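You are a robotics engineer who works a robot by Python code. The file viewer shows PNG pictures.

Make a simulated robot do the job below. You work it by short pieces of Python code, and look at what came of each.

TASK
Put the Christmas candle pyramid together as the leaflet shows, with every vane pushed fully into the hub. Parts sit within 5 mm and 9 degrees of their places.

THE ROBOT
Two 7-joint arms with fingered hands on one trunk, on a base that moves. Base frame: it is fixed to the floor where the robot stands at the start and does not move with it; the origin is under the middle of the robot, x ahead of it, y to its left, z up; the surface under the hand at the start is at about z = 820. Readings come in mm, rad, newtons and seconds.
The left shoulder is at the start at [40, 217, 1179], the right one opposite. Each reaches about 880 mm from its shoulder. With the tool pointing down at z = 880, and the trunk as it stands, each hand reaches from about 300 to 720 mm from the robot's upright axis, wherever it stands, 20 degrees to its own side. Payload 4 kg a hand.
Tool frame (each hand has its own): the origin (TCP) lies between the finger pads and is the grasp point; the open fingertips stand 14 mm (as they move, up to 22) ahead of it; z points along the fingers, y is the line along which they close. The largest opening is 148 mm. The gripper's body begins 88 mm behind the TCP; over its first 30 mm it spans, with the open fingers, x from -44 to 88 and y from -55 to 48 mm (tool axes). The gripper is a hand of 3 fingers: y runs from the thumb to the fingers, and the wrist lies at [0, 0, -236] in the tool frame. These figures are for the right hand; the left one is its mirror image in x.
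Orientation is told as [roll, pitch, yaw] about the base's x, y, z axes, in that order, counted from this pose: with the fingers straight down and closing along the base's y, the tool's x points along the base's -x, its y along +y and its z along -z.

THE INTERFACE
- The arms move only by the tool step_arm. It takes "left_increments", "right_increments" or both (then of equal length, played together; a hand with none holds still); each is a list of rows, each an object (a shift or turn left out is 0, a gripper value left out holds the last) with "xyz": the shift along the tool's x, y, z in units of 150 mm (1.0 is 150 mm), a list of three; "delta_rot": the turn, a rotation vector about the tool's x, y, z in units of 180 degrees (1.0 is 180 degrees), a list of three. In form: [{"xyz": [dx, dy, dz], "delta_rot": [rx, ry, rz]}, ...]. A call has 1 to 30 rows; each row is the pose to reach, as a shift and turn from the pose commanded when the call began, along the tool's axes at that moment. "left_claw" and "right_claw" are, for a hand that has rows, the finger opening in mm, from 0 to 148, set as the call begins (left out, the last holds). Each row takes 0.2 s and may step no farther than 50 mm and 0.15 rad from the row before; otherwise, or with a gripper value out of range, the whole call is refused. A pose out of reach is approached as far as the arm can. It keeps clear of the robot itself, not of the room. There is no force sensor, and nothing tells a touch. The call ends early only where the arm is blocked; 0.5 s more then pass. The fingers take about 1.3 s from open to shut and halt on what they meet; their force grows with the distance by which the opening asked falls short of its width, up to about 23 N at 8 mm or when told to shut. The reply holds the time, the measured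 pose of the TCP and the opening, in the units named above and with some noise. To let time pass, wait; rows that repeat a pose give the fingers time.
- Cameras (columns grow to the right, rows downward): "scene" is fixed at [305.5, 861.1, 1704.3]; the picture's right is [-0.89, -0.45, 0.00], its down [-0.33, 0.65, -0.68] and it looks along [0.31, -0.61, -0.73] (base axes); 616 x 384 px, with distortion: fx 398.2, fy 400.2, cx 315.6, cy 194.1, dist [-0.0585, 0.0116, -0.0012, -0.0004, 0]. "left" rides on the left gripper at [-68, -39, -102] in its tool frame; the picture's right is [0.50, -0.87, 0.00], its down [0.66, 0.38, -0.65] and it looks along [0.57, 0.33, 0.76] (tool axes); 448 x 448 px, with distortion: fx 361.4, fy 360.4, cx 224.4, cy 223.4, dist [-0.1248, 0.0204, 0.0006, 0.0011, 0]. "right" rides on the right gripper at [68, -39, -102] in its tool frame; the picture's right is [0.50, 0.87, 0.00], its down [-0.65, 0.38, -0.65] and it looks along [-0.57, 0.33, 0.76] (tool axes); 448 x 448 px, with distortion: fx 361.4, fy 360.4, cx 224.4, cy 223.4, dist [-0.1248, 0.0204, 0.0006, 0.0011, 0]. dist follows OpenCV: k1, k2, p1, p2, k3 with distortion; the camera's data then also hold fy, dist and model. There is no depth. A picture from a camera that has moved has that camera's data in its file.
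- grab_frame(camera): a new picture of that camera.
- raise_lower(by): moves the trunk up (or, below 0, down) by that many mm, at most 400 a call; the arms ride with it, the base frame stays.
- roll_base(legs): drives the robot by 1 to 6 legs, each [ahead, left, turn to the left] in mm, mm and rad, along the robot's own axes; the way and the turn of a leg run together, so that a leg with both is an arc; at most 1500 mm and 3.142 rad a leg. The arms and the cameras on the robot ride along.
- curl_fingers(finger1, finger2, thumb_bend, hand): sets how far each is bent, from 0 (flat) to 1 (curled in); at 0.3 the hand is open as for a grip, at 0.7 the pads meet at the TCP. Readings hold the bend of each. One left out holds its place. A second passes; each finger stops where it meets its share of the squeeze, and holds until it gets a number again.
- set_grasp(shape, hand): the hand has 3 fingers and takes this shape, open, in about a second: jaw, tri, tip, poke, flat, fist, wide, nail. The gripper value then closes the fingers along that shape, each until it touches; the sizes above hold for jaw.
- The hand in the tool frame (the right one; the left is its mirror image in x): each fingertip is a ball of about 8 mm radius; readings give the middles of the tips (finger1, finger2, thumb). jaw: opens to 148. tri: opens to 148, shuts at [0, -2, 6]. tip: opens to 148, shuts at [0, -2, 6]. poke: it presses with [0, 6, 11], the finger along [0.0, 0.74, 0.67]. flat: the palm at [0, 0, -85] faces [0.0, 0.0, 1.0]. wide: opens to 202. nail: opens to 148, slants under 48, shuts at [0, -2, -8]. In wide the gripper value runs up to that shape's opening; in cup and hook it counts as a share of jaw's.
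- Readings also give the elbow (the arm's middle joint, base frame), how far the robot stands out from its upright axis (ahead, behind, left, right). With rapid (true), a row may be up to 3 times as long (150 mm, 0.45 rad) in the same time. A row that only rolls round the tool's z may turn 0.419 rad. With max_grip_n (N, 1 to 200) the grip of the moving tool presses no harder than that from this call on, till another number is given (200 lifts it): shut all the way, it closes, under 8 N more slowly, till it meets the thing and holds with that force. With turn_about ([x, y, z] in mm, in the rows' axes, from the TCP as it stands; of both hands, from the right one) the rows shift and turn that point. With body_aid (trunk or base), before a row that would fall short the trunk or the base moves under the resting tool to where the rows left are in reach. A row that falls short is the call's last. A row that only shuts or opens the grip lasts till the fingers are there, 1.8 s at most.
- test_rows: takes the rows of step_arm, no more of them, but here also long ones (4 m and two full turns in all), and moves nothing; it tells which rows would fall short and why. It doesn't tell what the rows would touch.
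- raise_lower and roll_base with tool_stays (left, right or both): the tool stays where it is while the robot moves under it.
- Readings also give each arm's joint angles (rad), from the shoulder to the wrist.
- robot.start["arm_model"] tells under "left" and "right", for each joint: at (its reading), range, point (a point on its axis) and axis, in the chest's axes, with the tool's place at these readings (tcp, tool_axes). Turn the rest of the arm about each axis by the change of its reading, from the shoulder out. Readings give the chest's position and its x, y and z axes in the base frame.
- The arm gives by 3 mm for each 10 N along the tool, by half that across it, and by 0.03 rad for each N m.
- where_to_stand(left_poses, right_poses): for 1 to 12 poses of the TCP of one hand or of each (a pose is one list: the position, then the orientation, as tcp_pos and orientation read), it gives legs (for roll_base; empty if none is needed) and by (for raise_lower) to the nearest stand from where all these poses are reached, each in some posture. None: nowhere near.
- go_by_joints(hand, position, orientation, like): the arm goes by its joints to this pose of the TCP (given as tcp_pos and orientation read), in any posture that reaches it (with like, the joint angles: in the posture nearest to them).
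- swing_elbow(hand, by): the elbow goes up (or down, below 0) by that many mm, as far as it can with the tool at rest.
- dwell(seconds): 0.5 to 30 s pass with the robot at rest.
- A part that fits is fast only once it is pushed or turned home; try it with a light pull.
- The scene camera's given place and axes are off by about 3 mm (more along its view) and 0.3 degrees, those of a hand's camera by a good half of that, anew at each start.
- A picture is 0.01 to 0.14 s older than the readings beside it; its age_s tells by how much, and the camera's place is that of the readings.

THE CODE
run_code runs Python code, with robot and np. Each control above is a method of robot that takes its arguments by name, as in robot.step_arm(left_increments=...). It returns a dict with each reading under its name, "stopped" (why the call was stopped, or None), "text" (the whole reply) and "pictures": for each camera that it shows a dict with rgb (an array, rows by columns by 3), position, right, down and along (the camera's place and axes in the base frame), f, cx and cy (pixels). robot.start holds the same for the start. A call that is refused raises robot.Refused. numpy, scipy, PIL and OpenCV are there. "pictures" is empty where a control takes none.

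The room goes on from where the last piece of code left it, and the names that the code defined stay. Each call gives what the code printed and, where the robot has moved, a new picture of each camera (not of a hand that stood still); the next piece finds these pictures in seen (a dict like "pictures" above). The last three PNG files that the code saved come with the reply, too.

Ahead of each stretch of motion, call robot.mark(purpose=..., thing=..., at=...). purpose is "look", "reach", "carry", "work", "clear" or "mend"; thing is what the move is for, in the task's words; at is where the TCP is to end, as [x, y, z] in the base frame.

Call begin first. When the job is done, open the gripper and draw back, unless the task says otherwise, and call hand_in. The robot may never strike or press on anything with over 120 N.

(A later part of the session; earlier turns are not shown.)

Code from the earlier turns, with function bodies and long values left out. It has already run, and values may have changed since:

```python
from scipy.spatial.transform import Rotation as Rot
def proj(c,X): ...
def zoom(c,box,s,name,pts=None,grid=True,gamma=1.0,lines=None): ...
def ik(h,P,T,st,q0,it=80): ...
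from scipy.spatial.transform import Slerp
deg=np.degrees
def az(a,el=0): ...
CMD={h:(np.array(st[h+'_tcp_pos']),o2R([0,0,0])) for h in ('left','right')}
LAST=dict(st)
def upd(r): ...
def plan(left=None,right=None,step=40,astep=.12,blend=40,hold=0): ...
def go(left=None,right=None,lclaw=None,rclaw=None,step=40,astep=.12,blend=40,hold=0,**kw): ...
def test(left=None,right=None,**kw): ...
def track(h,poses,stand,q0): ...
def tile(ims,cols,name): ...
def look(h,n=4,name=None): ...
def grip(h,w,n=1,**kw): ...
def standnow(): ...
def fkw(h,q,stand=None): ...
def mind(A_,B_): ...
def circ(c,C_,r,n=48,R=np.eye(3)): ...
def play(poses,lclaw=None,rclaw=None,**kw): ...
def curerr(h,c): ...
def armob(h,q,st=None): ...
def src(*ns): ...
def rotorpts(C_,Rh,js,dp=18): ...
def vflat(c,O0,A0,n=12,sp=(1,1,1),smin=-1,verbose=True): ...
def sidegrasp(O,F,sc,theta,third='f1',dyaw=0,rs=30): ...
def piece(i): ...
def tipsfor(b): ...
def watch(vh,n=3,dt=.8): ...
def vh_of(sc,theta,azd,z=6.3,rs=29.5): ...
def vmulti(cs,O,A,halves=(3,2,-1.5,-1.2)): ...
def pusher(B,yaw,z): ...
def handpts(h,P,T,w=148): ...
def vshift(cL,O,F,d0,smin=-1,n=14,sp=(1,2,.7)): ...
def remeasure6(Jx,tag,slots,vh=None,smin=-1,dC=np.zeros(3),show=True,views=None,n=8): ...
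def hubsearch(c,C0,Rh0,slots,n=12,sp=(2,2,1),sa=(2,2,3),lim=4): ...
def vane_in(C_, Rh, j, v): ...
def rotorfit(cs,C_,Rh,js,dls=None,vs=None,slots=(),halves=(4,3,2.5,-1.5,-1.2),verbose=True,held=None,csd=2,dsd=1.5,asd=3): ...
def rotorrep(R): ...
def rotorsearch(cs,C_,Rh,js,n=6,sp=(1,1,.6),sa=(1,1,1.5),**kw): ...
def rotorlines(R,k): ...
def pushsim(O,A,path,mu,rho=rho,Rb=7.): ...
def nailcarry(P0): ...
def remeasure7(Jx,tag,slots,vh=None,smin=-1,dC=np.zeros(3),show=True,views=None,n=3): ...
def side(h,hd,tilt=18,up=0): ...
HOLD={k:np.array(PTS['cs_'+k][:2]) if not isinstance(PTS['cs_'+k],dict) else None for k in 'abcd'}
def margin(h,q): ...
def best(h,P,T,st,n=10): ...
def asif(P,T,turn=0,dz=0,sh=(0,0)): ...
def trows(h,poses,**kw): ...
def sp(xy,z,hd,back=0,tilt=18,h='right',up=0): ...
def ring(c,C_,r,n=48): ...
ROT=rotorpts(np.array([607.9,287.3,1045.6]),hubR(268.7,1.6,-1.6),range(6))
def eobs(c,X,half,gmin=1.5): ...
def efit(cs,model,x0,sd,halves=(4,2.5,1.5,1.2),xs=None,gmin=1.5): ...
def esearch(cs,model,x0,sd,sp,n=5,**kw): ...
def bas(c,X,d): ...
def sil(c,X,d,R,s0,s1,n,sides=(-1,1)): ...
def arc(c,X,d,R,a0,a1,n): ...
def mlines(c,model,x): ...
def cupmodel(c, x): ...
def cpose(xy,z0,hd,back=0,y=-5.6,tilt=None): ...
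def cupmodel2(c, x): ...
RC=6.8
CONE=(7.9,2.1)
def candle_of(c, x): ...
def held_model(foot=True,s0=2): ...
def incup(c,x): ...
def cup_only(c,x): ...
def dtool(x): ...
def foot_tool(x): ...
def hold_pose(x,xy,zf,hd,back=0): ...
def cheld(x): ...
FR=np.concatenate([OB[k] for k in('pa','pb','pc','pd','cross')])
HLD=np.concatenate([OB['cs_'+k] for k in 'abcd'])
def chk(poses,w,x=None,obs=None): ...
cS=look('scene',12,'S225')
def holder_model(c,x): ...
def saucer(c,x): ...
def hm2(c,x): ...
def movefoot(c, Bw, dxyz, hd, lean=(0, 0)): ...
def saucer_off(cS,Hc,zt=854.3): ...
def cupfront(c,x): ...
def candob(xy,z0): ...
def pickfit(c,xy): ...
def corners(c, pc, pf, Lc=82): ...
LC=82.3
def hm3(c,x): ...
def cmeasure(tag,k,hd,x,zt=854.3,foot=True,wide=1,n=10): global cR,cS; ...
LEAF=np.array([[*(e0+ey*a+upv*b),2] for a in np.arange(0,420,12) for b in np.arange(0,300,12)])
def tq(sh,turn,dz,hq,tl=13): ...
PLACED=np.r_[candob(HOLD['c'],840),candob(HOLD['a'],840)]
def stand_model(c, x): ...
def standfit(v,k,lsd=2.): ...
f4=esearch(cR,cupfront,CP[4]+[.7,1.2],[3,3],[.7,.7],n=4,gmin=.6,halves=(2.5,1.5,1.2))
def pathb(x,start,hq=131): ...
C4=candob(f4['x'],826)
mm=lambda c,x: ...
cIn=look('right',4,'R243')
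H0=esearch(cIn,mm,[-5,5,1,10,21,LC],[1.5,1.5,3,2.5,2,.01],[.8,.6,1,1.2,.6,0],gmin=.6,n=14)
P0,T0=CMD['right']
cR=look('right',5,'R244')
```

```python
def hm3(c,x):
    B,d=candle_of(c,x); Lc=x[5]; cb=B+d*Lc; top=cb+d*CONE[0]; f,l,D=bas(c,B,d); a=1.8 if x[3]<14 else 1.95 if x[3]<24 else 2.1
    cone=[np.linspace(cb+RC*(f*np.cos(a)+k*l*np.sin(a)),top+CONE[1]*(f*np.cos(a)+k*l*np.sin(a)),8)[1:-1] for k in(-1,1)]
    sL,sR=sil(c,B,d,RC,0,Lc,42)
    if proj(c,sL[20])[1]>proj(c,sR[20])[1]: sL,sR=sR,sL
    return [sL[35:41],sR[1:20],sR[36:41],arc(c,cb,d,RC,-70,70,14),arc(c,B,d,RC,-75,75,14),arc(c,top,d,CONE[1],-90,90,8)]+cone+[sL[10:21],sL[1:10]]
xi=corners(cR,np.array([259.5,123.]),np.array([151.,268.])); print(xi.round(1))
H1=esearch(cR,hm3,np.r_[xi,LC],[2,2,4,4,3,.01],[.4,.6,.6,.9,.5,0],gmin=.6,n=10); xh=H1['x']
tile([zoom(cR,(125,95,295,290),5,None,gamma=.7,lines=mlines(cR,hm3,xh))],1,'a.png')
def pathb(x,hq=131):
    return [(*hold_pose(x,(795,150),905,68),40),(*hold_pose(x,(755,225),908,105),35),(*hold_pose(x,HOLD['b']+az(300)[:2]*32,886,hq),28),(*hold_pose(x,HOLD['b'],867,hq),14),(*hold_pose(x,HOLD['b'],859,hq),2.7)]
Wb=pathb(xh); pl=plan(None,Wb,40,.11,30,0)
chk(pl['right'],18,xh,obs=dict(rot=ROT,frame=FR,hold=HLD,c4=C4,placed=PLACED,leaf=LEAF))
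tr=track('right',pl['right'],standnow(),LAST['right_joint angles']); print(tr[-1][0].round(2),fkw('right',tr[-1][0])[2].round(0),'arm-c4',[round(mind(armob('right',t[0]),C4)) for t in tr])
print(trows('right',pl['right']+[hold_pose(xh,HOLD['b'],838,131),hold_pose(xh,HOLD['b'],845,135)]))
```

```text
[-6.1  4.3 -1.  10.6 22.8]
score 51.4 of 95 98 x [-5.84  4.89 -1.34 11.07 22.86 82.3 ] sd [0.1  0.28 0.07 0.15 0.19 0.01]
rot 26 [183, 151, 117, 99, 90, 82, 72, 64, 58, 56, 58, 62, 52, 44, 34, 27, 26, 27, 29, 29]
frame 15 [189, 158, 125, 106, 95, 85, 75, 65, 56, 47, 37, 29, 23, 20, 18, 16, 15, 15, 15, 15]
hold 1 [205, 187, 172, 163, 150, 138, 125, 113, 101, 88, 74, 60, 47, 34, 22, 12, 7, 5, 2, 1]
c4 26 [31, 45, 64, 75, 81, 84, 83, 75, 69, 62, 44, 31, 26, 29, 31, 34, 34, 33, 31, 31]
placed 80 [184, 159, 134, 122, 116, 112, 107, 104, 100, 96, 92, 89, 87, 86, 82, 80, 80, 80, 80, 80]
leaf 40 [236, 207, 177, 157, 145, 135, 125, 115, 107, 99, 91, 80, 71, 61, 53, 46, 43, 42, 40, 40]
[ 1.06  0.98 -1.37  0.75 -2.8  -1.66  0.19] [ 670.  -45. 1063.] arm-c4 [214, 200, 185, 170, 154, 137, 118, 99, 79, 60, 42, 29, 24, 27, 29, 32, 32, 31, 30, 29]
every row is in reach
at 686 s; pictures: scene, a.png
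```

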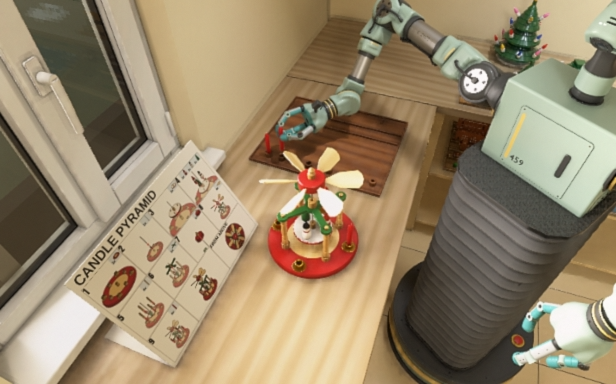

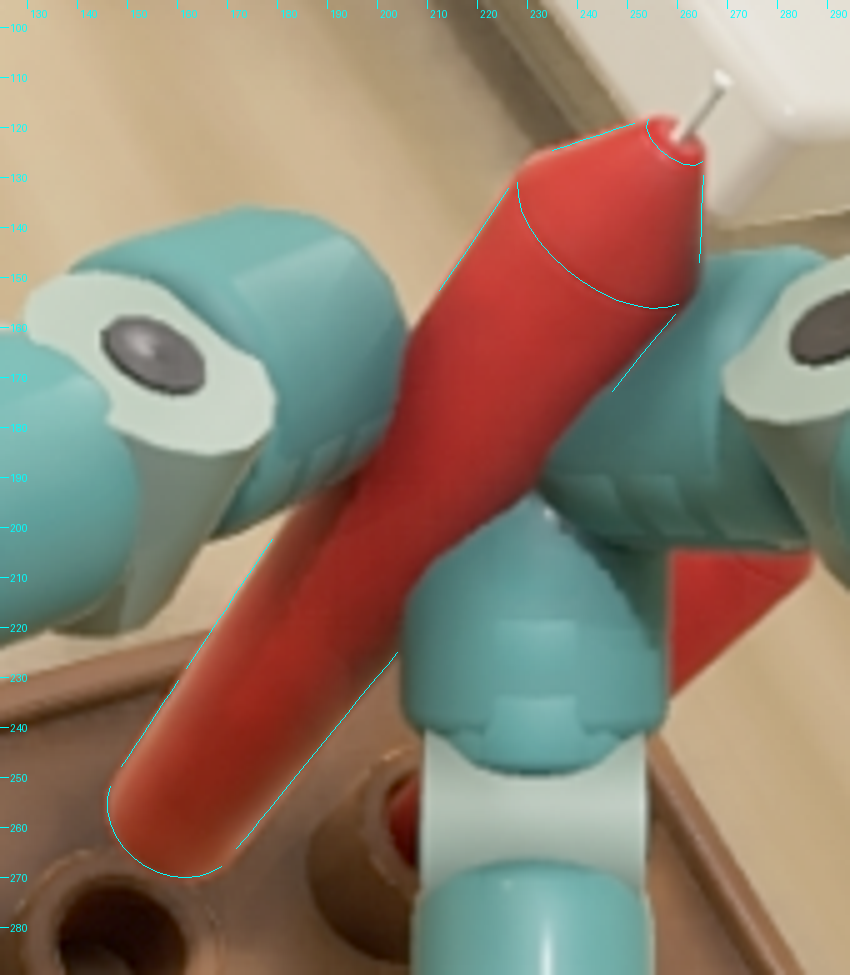

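```python
robot.mark(purpose='carry',thing='candle',at=Wb[-1][0].tolist())
r=play(pl); print(LAST['right_joint angles'],LAST['right_elbow'],LAST['chest position'])
M=cmeasure(245,'b',131,xh,wide=1.5)
```

```text
[1.222, 1.014, -1.745, 0.812, -2.566, -1.621, 0.059] [678.2, -42.6, 1088.5] [115.1, -23.3, 1167.0]
score 43.8 of 64 68 x [703.36 302.26 854.3    1.  ] sd [0.04 0.05 0.01 0.  ]
score 44.6 of 94 98 x [-5.9   6.21 -1.05  8.57 22.93 82.3 ] sd [0.1  0.31 0.07 0.17 0.19 0.01]
foot-holder ahead,left,up [-1.  -2.   4.5] lean [ 2.5 -0.1] err [-0.3  1.1 -0.3] [[8.6, 3.5, 2.5], [-2.7, 4.2, 4.6], [-0.5, -16.4, 5.7]] 691.1
at 691 s; pictures: scene, right, a.png
```

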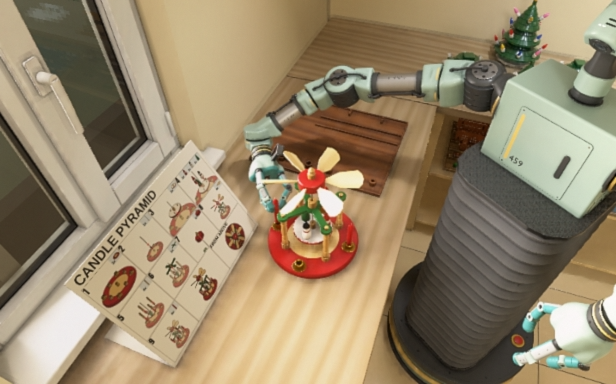

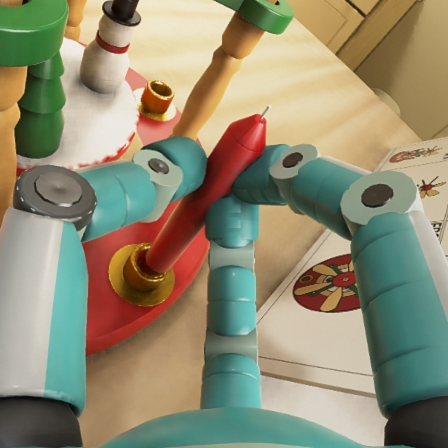

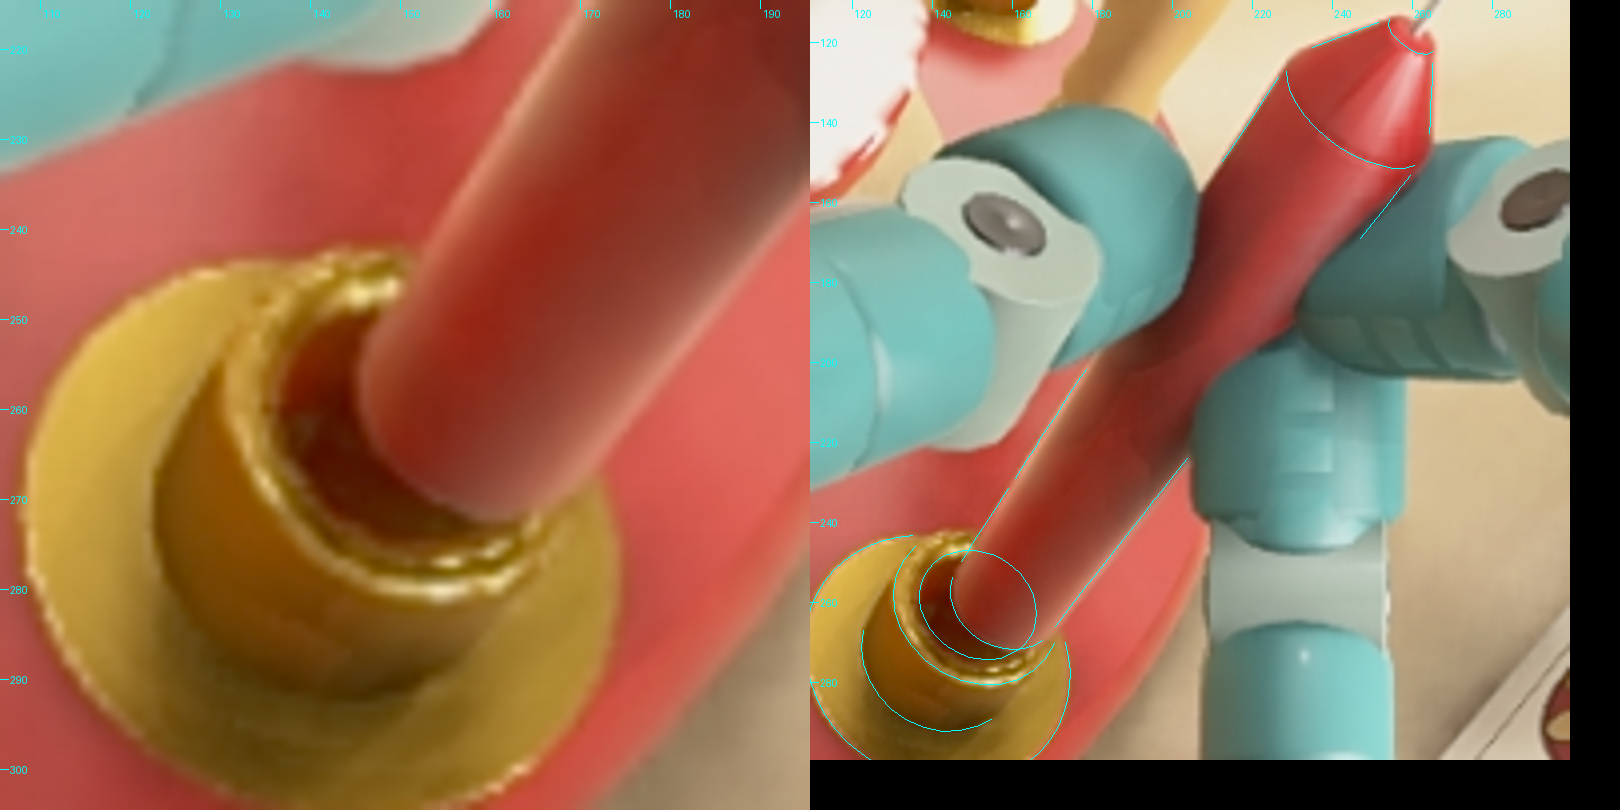

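```python
P1,T1=movefoot(M['c'],M['B'],(1.2,2.0,-2.2),131,(-1.3,0))
robot.mark(purpose='carry',thing='candle',at=P1.tolist())
go(right=[(P1,T1,2.5)],astep=.03)
M=cmeasure(246,'b',131,M['x'])
```

```text
score 48.5 of 68 68 x [704.74 302.15 854.3    1.  ] sd [0.04 0.05 0.01 0.  ]
score 49.6 of 94 98 x [-5.98  6.11 -0.71  8.22 22.9  82.3 ] sd [0.09 0.28 0.07 0.17 0.17 0.01]
foot-holder ahead,left,up [-1.   1.8  2.5] lean [ 1.6 -0.5] err [-0.2 -0.   0.8] [[8.6, 3.5, 2.5], [-2.7, 4.2, 4.6], [-0.5, -16.4, 5.7]] 692.0
at 692 s; pictures: scene, a.png
```

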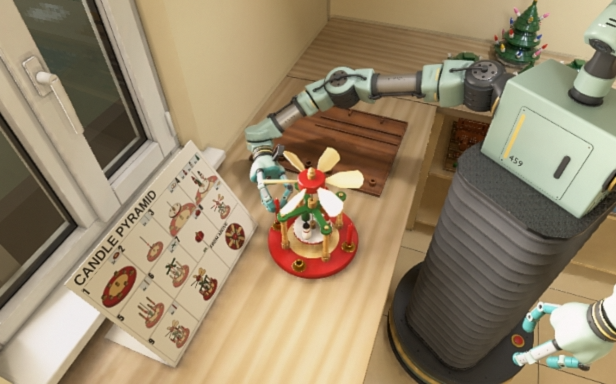

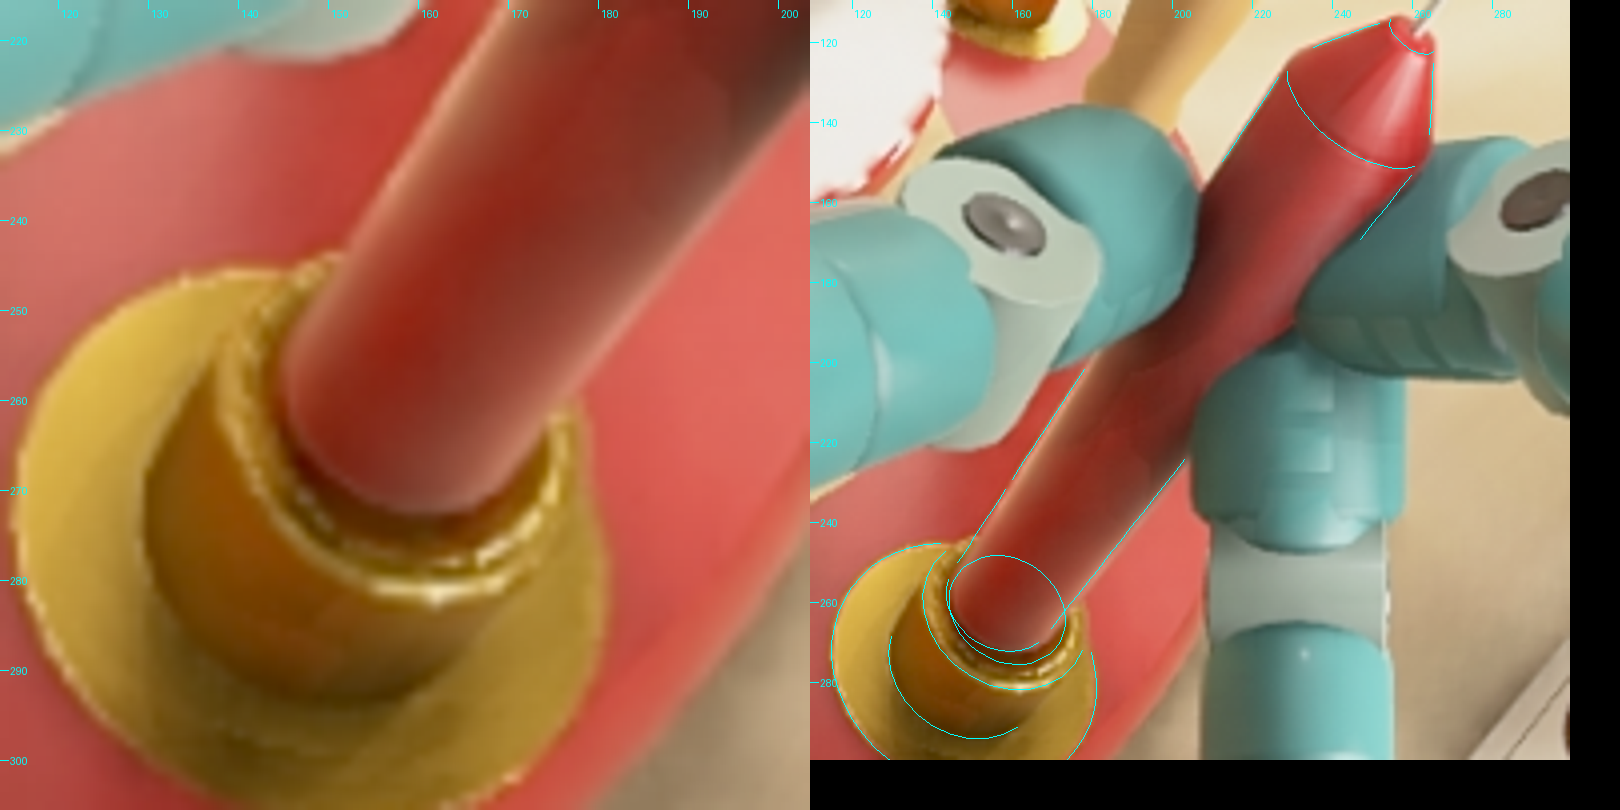

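```python
rows=[movefoot(M['c'],M['B'],dv,131) for dv in((.9,-1.6,-.2),(.9,-1.6,-1.2),(.9,-1.6,-3.3),(.9,-1.6,-5.8),(.9,-1.6,-8.3))]
robot.mark(purpose='carry',thing='candle',at=rows[-1][0].tolist())
play({'right':rows})
def cmeasure(tag,k,hd,x,zt=854.3,foot=True,wide=1,n=10):
    global cR,cS
    cR=look('right',6,'R%s'%tag)
    f=esearch(cR,hm2,[*HOLD[k],zt,1],[3,3,.01,.01],[1.2,1.2,0,0],n=6,gmin=1,halves=(3,2,1.5,1.2)); Hc=f['x'][:3]
    m=hm3 if foot else (lambda c,x:[l if i!=1 else l[10:] for i,l in enumerate(hm3(c,x)[:-1]) if i!=4])
    h0=esearch(cR,m,np.r_[x[:5],LC],[1.5,1.5,3,3,2,.01] if foot else [1,.7,1.5,1.2,2,.01],np.array([.3,.5,.6,.9,.5,0])*wide,gmin=.6,n=n)
    B,d=candle_of(cR,h0['x']); e=B-Hc; rel=np.array([e@az(hd),e@az(hd+90),e[2]]); lean=deg(np.array([d@az(hd),d@az(hd+90)]))
    print('foot-holder ahead,left,up',rel.round(1),'lean',lean.round(1),'err',curerr('right',cR).round(1),LAST['right_fingertips'],LAST['time'])
    u_=proj(cR,Hc).astype(int); bx=(u_[0]-45,u_[1]-45,u_[0]+45,u_[1]+45); L=mlines(cR,m,h0['x'])+mlines(cR,hm2,f['x'])+[circ(cR,Hc,7.5)]
    tile([zoom(cR,bx,9,None,gamma=.7),zoom(cR,(110,105,300,305),4,None,gamma=.7,lines=L)],2,'a.png')
    return dict(c=cR,x=h0['x'],B=B,d=d,Hc=Hc,rel=rel,lean=lean,hd=hd,k=k)
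M=cmeasure(247,'b',131,M['x'],foot=False)
```

```text
score 47.0 of 68 68 x [705.89 301.69 854.3    1.01] sd [0.04 0.05 0.01 0.  ]
score 40.1 of 64 65 x [-5.93  6.17 -0.61  7.64 22.95 82.3 ] sd [0.1  0.33 0.16 0.48 0.17 0.01]
foot-holder ahead,left,up [ 0.7  0.3 -5.6] lean [ 2.2 -0.6] err [-0.3  1.  -0. ] [[8.6, 3.5, 2.5], [-2.7, 4.2, 4.6], [-0.5, -16.4, 5.7]] 693.5
at 693 s; pictures: scene, right, a.png
```

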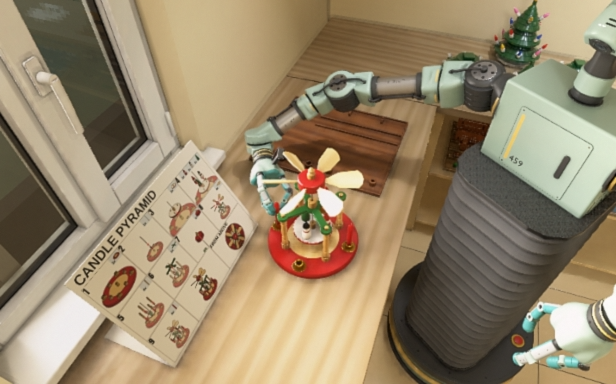

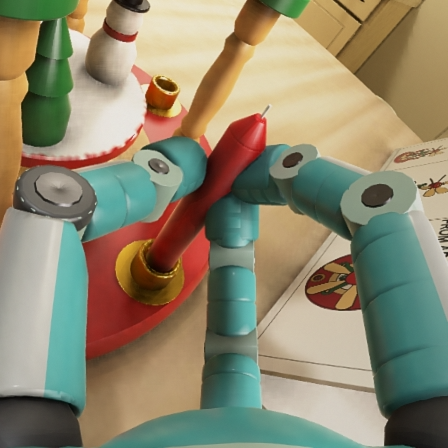

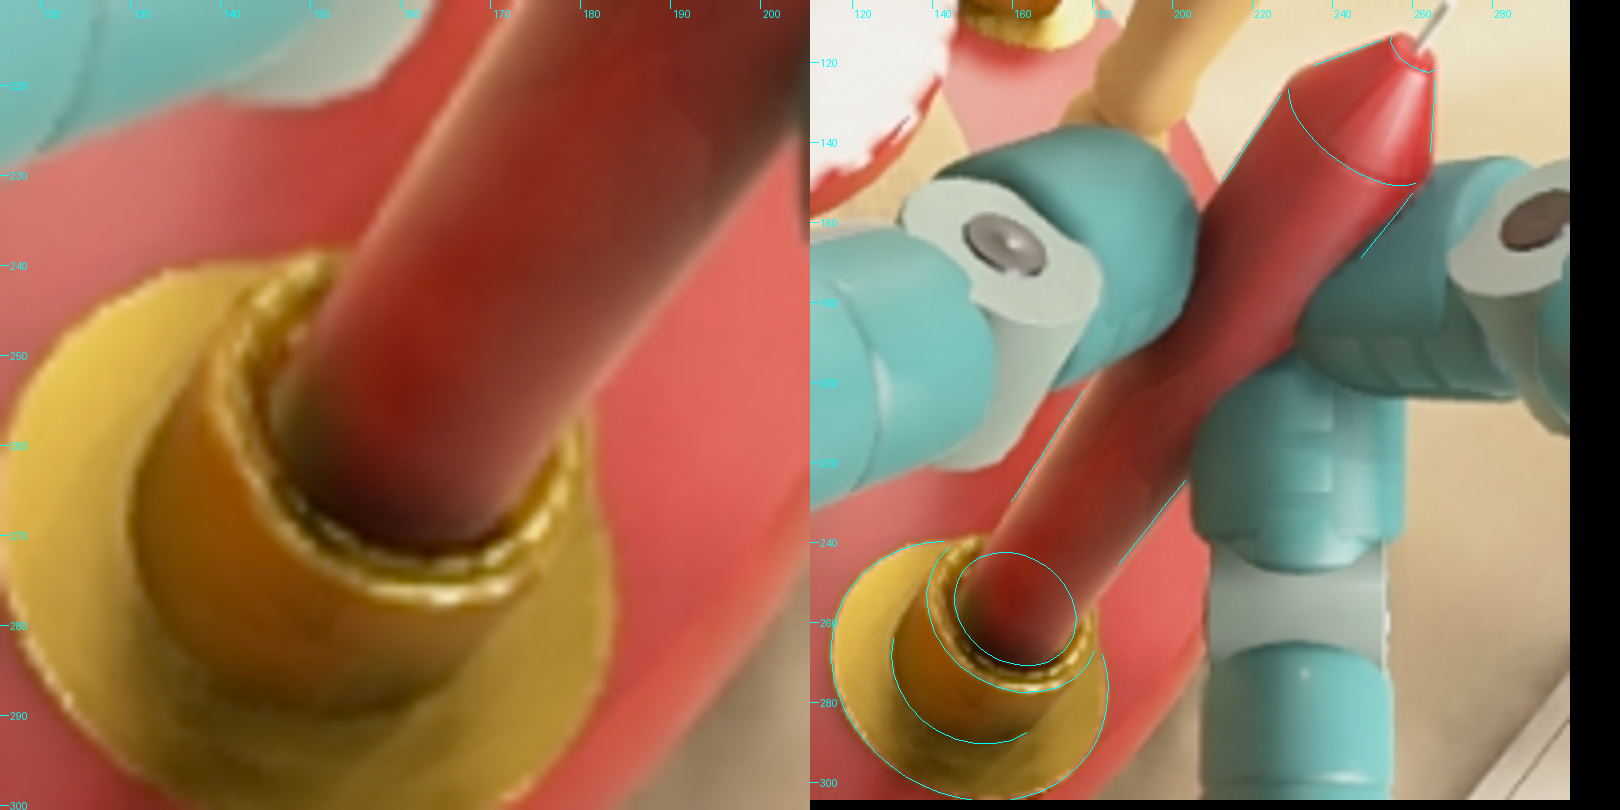

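```python
P2,T2=movefoot(M['c'],M['B'],(-.5,0,-9),131)
robot.mark(purpose='carry',thing='candle',at=P2.tolist())
go(right=[(P2,T2,2.6)])
M=cmeasure(248,'b',131,M['x'],foot=False)
HOLD['b']=np.array([705.0,302.1]); PLACED=np.r_[candob(HOLD['c'],840),candob(HOLD['a'],840),candob(HOLD['b'],840)]
P0,T0=CMD['right']; c4=f4['x']+[-.3,.5]; TILT=12
Pg,Tg=cpose(c4,889,50,y=-4.8); Pg=Pg+Tg[:,2]*.6; Pb,_=cpose(c4,900,50,40,y=-5.8)
Tm=side('right',105,12); Tn=side('right',66,12)
W=[(P0+az(305)*22+[0,0,2],T0,9),(P0+az(300)*42+[0,0,30],T0,20),(np.array([760,220,972.]),Tm,35),(np.array([790,110,965.]),Tn,40),(np.array([820,20,925.]),Tg,40),(Pb,Tg,25),(Pg,Tg,9)]
pl=plan(None,W,40,.12,25,0); chk(pl['right'],36,obs=dict(rot=ROT,frame=FR,c4=C4,placed=PLACED,leaf=LEAF))
tr=track('right',pl['right'],standnow(),LAST['right_joint angles']); print('arm-c4',[round(mind(armob('right',t[0]),C4)) for t in tr]); test(right=W,blend=25)
```

```text
score 46.2 of 68 68 x [703.75 303.21 854.3    1.01] sd [0.04 0.05 0.01 0.  ]
score 40.0 of 62 65 x [-6.05  5.96 -0.19  7.85 22.99 82.3 ] sd [0.11 0.33 0.17 0.48 0.17 0.01]
foot-holder ahead,left,up [ -0.4   0.4 -13.8] lean [ 1.8 -1.1] err [-0.6  1.3  0.3] [[8.6, 3.5, 2.5], [-2.7, 4.2, 4.6], [-0.5, -16.4, 5.7]] 694.7
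rot 46 [46, 50, 55, 57, 62, 66, 68, 62, 61, 67, 76, 88, 100, 113, 141, 178, 207, 223, 227, 225, 221, 217, 214, 213]
frame 10 [10, 12, 14, 18, 25, 28, 34, 42, 52, 65, 78, 91, 106, 120, 147, 180, 212, 225, 229, 228, 226, 224, 222, 221]
c4 1 [17, 10, 3, 1, 5, 15, 38, 63, 75, 83, 86, 81, 75, 73, 61, 52, 48, 32, 19, 13, 7, 3, 2, 2]
placed 4 [4, 4, 7, 15, 30, 46, 58, 71, 86, 98, 103, 110, 119, 128, 146, 171, 197, 213, 221, 223, 223, 223, 224, 224]
leaf 30 [30, 33, 37, 47, 59, 72, 86, 100, 113, 129, 146, 164, 183, 196, 217, 244, 268, 269, 263, 258, 252, 246, 240, 238]
arm-c4 [15, 8, 2, -1, 3, 13, 36, 62, 88, 113, 137, 161, 183, 203, 221, 238, 247, 232, 217, 208, 199, 191, 183, 180]
24 rows: every row is in reach
right fingertips at the last pose, as now bent (base frame): [[893.0, 54.0, 896.0], [892.0, 54.0, 885.0], [877.0, 69.0, 888.0]]
at 695 s; pictures: scene, right, a.png
```

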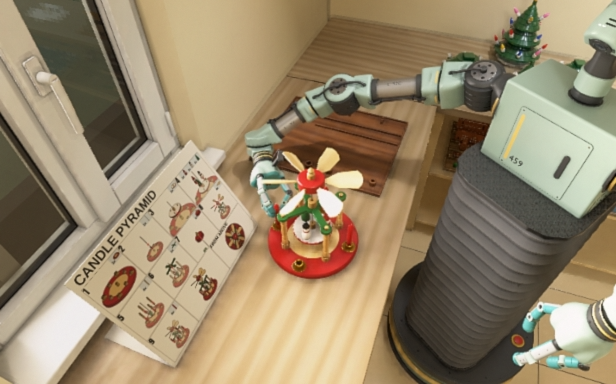

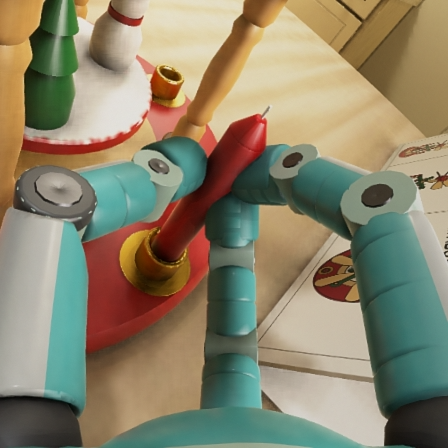

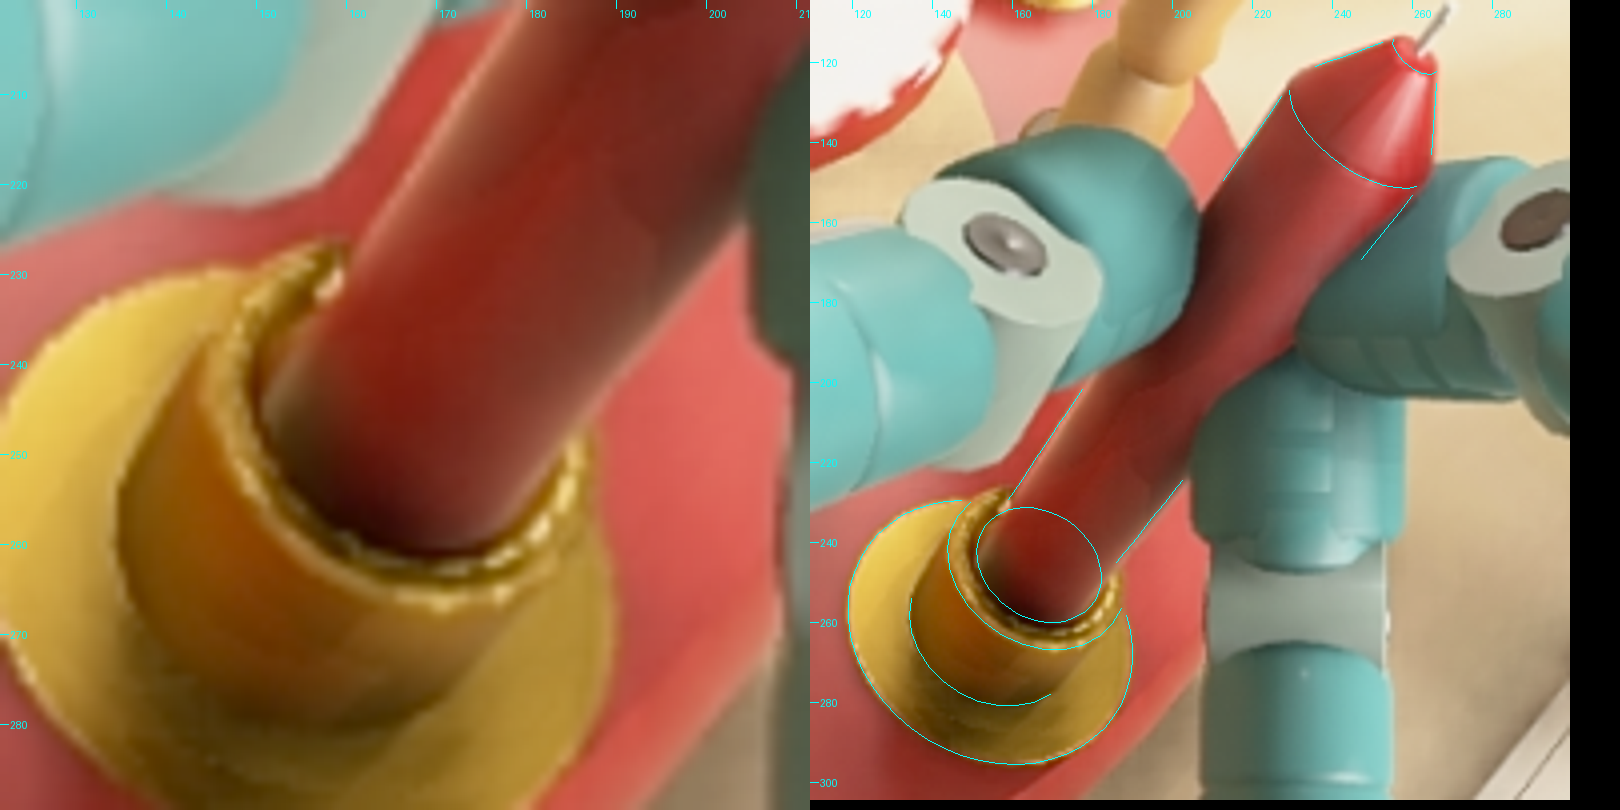

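```python
HOLD['d']=np.array([593.6,390.2])
def pathd(x,hp=18,hq=-12):
    return [(*hold_pose(x,(700,55),880,28),40),(*hold_pose(x,(520,125),885,52),40),(*hold_pose(x,(432,275),885,58),40),(*hold_pose(x,(485,412),885,28),40),(*hold_pose(x,HOLD['d']-az(hq)[:2]*45,878,hq),35),(*hold_pose(x,HOLD['d'],867,hq),14),(*hold_pose(x,HOLD['d'],859,hq),2.7)]
xq=np.array([-5.5,5,0,11,22.5,LC]); Pg,Tg=cpose(c4,889,18,y=-4.8); Pw,Tw=cpose(c4,925,18,60)
sv=CMD['right']; CMD['right']=(Pg+[0,0,45],Tg); pl=plan(None,pathd(xq),40,.12,50,0); CMD['right']=sv
print(len(pl['right'])); chk(pl['right'],18,xq,obs=dict(rot=ROT,frame=FR,placed=PLACED))
cur=standnow(); bx_,by_,bh_=LAST['robot x, y, heading']; q_now=np.array(LAST['right_joint angles'])
qw=track('right',[(Pw,Tw)],cur,[0.525,1.834,-1.721,1.957,-1.042,-1.199,-1.449])[-1][0]
def edge_x(y): return 410-.137*y
res=[]
for y in(280,350,420):
  for hd in(0,.25,.5):
    for cz in(1240,1300):
        st=(edge_x(y)-302,y,hd,cz); q=qw
        for t in np.linspace(0,1,9)[1:]: q,e,ea=ik('right',Pw,Tw,tuple(np.array(cur)*(1-t)+np.array(st)*t),q)
        tr=track('right',[(Pw,Tw),(Pg,Tg)]+pl['right']+[hold_pose(xq,HOLD['d'],838,-12)],st,q)
        cl=min(min(mind(armob('right',t[0],st),ROT),mind(np.array([[*fkw('right',t[0],st)[2],65]]),ROT)) for t in tr)
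        ps=[(Pw,Tw),(Pg,Tg)]+[w[:2] for w in pathd(xq)]+[hold_pose(xq,HOLD['d'],838,-12)]
        print(y,hd,cz,'ikerr',round(max(t[1] for t in tr)),'rot',round(cl),'marg',round(min(margin('right',t[0]) for t in tr),2),trows('right',ps,turn=hd-bh_,dz=cz-cur[3],sh=(st[0]-bx_,y-by_))[:110])
```

```text
32
rot 46 [146, 140, 121, 108, 102, 104, 110, 94, 86, 88, 90, 80, 70, 63, 60, 62, 72, 64, 56, 54, 53, 51, 49, 48, 47, 46, 49, 52, 56, 58, 61, 62]
frame 9 [186, 171, 154, 145, 144, 139, 122, 104, 93, 82, 71, 56, 60, 75, 84, 66, 51, 46, 46, 43, 39, 34, 28, 23, 19, 16, 14, 13, 11, 10, 9, 9]
placed 37 [166, 159, 143, 122, 105, 95, 81, 77, 80, 89, 96, 77, 59, 44, 38, 37, 43, 57, 70, 75, 78, 79, 80, 82, 84, 81, 79, 78, 79, 79, 79, 79]
280 0 1240 ikerr 81 rot 146 marg 0.03 right hand would fall short: row 7 (row 7: the arm would meet the robot's body; short by 3.0 mm and 0.035 rad;
280 0 1300 ikerr 175 rot 116 marg -0.19 right hand would fall short: row 2, 6, 7, 8, 9, 10 (row 2: the arm is stretched; short by 21.0 mm and 0.0 rad;
280 0.25 1240 ikerr 0 rot 133 marg 0.03 right hand would fall short: row 7 (row 7: the arm would meet the robot's body; short by 12.0 mm and 0.14 rad;
280 0.25 1300 ikerr 0 rot 132 marg 0.12 right hand would fall short: row 6, 7, 8, 9, 10 (row 6: the arm would meet the robot's body; short by 90.0 mm 
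280 0.5 1240 ikerr 6 rot 127 marg 0.03 right hand would fall short: row 6 (row 6: joint 4 at its end (1 is at the shoulder); short by 144.0 mm and 0.
280 0.5 1300 ikerr 0 rot 126 marg 0.2 right hand would fall short: row 6, 7, 8, 9, 10 (row 6: the arm would meet the robot's body; short by 63.0 mm 
350 0 1240 ikerr 23 rot 115 marg 0.09 right hand would fall short: row 2 (row 2: the arm is stretched; short by 11.0 mm and 0.0 rad; another posture
350 0 1300 ikerr 177 rot 87 marg -0.19 right hand would fall short: row 2, 6, 7, 8, 9, 10 (row 2: the arm is stretched; short by 44.0 mm and 0.0 rad;
350 0.25 1240 ikerr 0 rot 134 marg 0.03 every row is in reach
350 0.25 1300 ikerr 4 rot 106 marg -0.06 right hand would fall short: row 6, 7, 8, 9, 10 (row 6: the arm would meet the robot's body; short by 47.0 mm 
350 0.5 1240 ikerr 7 rot 125 marg 0.03 right hand would fall short: row 6, 7 (row 6: joint 4 at its end (1 is at the shoulder); short by 102.0 mm and
350 0.5 1300 ikerr 0 rot 124 marg 0.2 right hand would fall short: row 6, 7, 8, 9, 10 (row 6: the arm would meet the robot's body; short by 21.0 mm 
420 0 1240 ikerr 209 rot 79 marg -0.19 right hand would fall short: row 2 (row 2: the arm is stretched; short by 44.0 mm and 0.0 rad; another posture
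420 0 1300 ikerr 86 rot 77 marg 0.11 right hand would fall short: row 1, 2, 3, 6, 7, 8, 9, 10 (row 1: the arm is stretched; short by 20.0 mm and 0.
420 0.25 1240 ikerr 3 rot 92 marg -0.06 every row is in reach
420 0.25 1300 ikerr 40 rot 77 marg -0.15 right hand would fall short: row 2, 7, 8, 9, 10 (row 2: the arm is stretched; short by 38.0 mm and 0.0 rad; an
420 0.5 1240 ikerr 6 rot 114 marg 0.03 right hand would fall short: row 6, 7 (row 6: joint 4 at its end (1 is at the shoulder); short by 60.0 mm and 
420 0.5 1300 ikerr 10 rot 86 marg 0.06 right hand would fall short: row 2, 7, 8, 9, 10 (row 2: the arm is stretched; short by 8.0 mm and 0.0 rad; ano
at 695 s; pictures: scene
```

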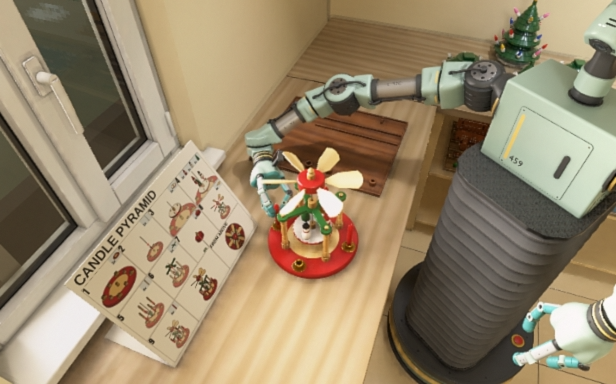

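```python
def pathd(x,hq=-18):
    return [(*hold_pose(x,(700,55),880,28),40),(*hold_pose(x,(520,125),885,52),40),(*hold_pose(x,(436,275),885,60),40),(*hold_pose(x,(492,405),885,36),40),(*hold_pose(x,(548,418),880,5),35),(*hold_pose(x,HOLD['d']-az(hq)[:2]*18,873,hq),25),(*hold_pose(x,HOLD['d'],866,hq),10),(*hold_pose(x,HOLD['d'],859,hq),2.5)]
sv=CMD['right']; CMD['right']=(Pg+[0,0,45],Tg); pl=plan(None,pathd(xq),40,.12,50,0); CMD['right']=sv
print(len(pl['right'])); chk(pl['right'],18,xq,obs=dict(rot=ROT,frame=FR,placed=PLACED))
ps=[(Pw,Tw),(Pg,Tg)]+pl['right'][1::2]+[hold_pose(xq,HOLD['d'],838,-18),hold_pose(xq,HOLD['d'],850,-18,45)]
for y in(360,400,440):
  for hd in(.15,.27,.4):
    print(y,hd,[(cz,(lambda t:'OK' if t.startswith('every') else t[28:75])(trows('right',ps,turn=hd-bh_,dz=cz-cur[3],sh=(edge_x(y)-302-bx_,y-by_)))) for cz in(1168,1205,1240)])
```

```text
31
rot 44 [146, 140, 120, 107, 102, 104, 110, 92, 86, 89, 90, 76, 66, 57, 54, 61, 59, 48, 46, 45, 44, 45, 46, 47, 48, 50, 54, 58, 60, 62, 63]
frame 13 [186, 171, 153, 145, 144, 137, 120, 102, 92, 80, 66, 54, 61, 75, 70, 47, 37, 37, 36, 34, 33, 32, 29, 25, 21, 18, 16, 14, 14, 13, 13]
placed 31 [166, 158, 142, 120, 104, 94, 80, 76, 82, 90, 97, 71, 53, 37, 32, 31, 43, 59, 65, 71, 77, 82, 85, 86, 86, 86, 85, 84, 84, 84, 84]
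360 0.15 [(1168, ' row 10, 11, 12, 13, 14, 15, 16, 17, 18, 19 (ro'), (1205, 'OK'), (1240, " row 19 (row 19: the arm would meet the robot's")]
360 0.27 [(1168, ' row 10, 11, 12, 13, 14, 15, 16, 17, 18, 19 (ro'), (1205, ' row 10, 11, 12 (row 10: joint 4 at its end (1 '), (1240, " row 19 (row 19: the arm would meet the robot's")]
360 0.4 [(1168, ' row 9, 10, 11, 12, 13, 14, 15, 16, 17, 18, 19 '), (1205, ' row 10, 11, 12, 13, 14, 15, 16, 17 (row 10: jo'), (1240, " row 19 (row 19: the arm would meet the robot's")]
400 0.15 [(1168, ' row 10, 11, 12, 13, 14, 15, 16, 17 (row 10: jo'), (1205, 'OK'), (1240, ' row 2 (row 2: the arm is stretched; short by 6')]
400 0.27 [(1168, ' row 10, 11, 12, 13, 14, 15, 16, 17, 18, 19 (ro'), (1205, ' row 11, 12 (row 11: joint 4 at its end (1 is a'), (1240, 'OK')]
400 0.4 [(1168, ' row 10, 11, 12, 13, 14, 15, 16, 17, 18, 19 (ro'), (1205, ' row 10, 11, 12, 13, 14, 15, 16, 17 (row 10: jo'), (1240, 'OK')]
440 0.15 [(1168, ' row 11, 12, 13, 14, 15, 16, 17 (row 11: joint '), (1205, ' row 2 (row 2: the arm is stretched; short by 1'), (1240, ' row 2 (row 2: the arm is stretched; short by 3')]
440 0.27 [(1168, ' row 10, 11, 12, 13, 14, 15, 16, 17, 18, 19 (ro'), (1205, ' row 11, 12 (row 11: joint 4 at its end (1 is a'), (1240, ' row 2 (row 2: the arm is stretched; short by 9')]
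440 0.4 [(1168, ' row 10, 11, 12, 13, 14, 15, 16, 17, 18, 19 (ro'), (1205, ' row 11, 12, 13, 14, 15, 16 (row 11: joint 4 at'), (1240, 'OK')]
at 695 s; pictures: scene
```

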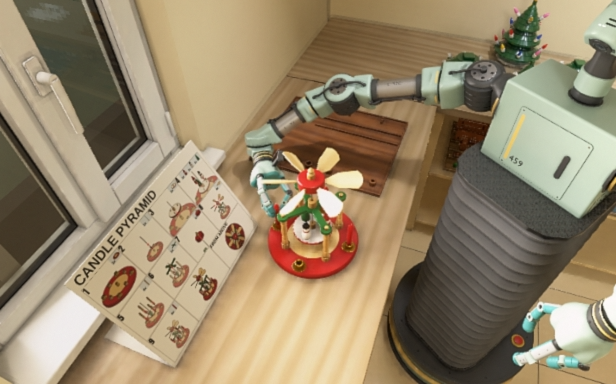

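```python
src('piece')
import linecache
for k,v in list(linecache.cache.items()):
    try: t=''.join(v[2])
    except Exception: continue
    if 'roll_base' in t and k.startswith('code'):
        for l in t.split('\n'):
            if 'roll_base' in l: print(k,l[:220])
P0,T0=CMD['right']
T1=side('right',131,15); T2=side('right',126,17); Tm=side('right',100,16); Tn=side('right',55,14)
W=[(P0+az(308)*7+[0,0,12],Slerp([0,1],Rot.from_matrix([T0,T1]))(.6).as_matrix(),7),(P0+az(305)*30+[0,0,32],T1,14),(P0+az(300)*58+[0,0,52],T2,25),(np.array([762,205,968.]),Tm,35),(np.array([790,110,955.]),Tn,40),(Pw,Tw,40)]
pl=plan(None,W,40,.12,15,0); chk(pl['right'],38,obs=dict(rot=ROT,frame=FR,c4=C4,placed=PLACED,leaf=LEAF))
tr=track('right',pl['right'],standnow(),LAST['right_joint angles']); print('arm-c4',[round(mind(armob('right',t[0]),C4)) for t in tr]); test(right=W,blend=15)
```

```text
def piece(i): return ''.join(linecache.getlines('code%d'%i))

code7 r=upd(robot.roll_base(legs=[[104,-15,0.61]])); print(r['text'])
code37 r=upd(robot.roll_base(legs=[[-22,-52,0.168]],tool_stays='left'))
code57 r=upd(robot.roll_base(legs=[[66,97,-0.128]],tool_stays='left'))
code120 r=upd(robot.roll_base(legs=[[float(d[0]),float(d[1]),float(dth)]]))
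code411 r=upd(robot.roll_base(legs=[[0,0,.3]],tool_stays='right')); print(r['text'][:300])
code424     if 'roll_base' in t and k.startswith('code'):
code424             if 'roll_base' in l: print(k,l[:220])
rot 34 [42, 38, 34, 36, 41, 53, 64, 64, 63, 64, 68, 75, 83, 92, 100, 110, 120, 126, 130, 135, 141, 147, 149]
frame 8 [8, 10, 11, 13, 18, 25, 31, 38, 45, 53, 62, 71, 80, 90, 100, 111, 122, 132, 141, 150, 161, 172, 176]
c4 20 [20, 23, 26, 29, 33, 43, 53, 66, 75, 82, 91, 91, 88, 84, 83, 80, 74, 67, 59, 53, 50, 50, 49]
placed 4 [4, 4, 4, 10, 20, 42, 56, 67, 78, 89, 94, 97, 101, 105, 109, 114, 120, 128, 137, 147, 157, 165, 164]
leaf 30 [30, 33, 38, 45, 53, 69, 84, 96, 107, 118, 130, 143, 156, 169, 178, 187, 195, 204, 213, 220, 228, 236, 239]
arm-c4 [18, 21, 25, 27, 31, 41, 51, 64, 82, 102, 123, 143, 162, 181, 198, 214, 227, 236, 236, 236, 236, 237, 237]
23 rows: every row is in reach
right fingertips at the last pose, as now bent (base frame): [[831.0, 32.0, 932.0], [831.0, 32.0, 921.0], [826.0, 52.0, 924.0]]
at 695 s; pictures: scene
```

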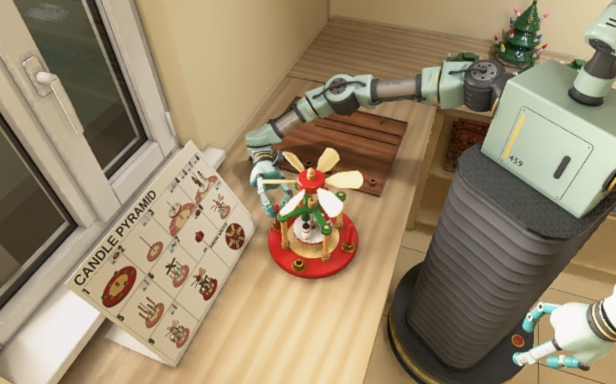

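```python
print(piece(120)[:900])
robot.mark(purpose='clear',thing='candle',at=W[2][0].tolist())
grip('right',38,max_grip_n=15)
play({'right':pl['right'][:7]}); cX=look('right',4,'R249')
robot.mark(purpose='reach',thing='candle',at=Pw.tolist())
play({'right':pl['right'][7:]},rclaw=48)
cR=look('right',5,'R250'); print(LAST['right_elbow'],LAST['right_joint angles'])
tile([zoom(cX,(0,0,448,448),2,None,grid=True),standfit('R249','b')],2,'a.png')
```

```text
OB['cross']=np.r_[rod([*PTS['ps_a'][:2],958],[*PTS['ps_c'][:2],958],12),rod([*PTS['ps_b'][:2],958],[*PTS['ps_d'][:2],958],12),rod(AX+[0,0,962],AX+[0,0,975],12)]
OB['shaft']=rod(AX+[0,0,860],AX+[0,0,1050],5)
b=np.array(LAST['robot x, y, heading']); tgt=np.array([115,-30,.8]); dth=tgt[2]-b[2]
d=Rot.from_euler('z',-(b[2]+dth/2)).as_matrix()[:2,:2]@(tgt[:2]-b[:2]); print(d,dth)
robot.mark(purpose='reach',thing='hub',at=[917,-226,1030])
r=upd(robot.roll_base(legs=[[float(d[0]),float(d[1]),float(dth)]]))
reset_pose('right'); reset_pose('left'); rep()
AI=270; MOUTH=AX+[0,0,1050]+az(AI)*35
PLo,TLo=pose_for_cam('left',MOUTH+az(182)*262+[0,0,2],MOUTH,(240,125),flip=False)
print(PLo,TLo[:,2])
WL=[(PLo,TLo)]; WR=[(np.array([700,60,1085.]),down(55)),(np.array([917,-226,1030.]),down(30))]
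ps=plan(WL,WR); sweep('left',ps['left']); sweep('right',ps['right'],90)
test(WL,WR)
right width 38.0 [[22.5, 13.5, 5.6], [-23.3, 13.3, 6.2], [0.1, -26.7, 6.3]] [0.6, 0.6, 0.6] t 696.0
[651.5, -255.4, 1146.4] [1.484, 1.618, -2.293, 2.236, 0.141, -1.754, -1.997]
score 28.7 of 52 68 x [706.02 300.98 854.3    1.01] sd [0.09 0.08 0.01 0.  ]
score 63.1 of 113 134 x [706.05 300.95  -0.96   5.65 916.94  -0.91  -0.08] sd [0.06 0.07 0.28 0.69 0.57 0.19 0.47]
at 704 s; pictures: scene, right, a.png
```

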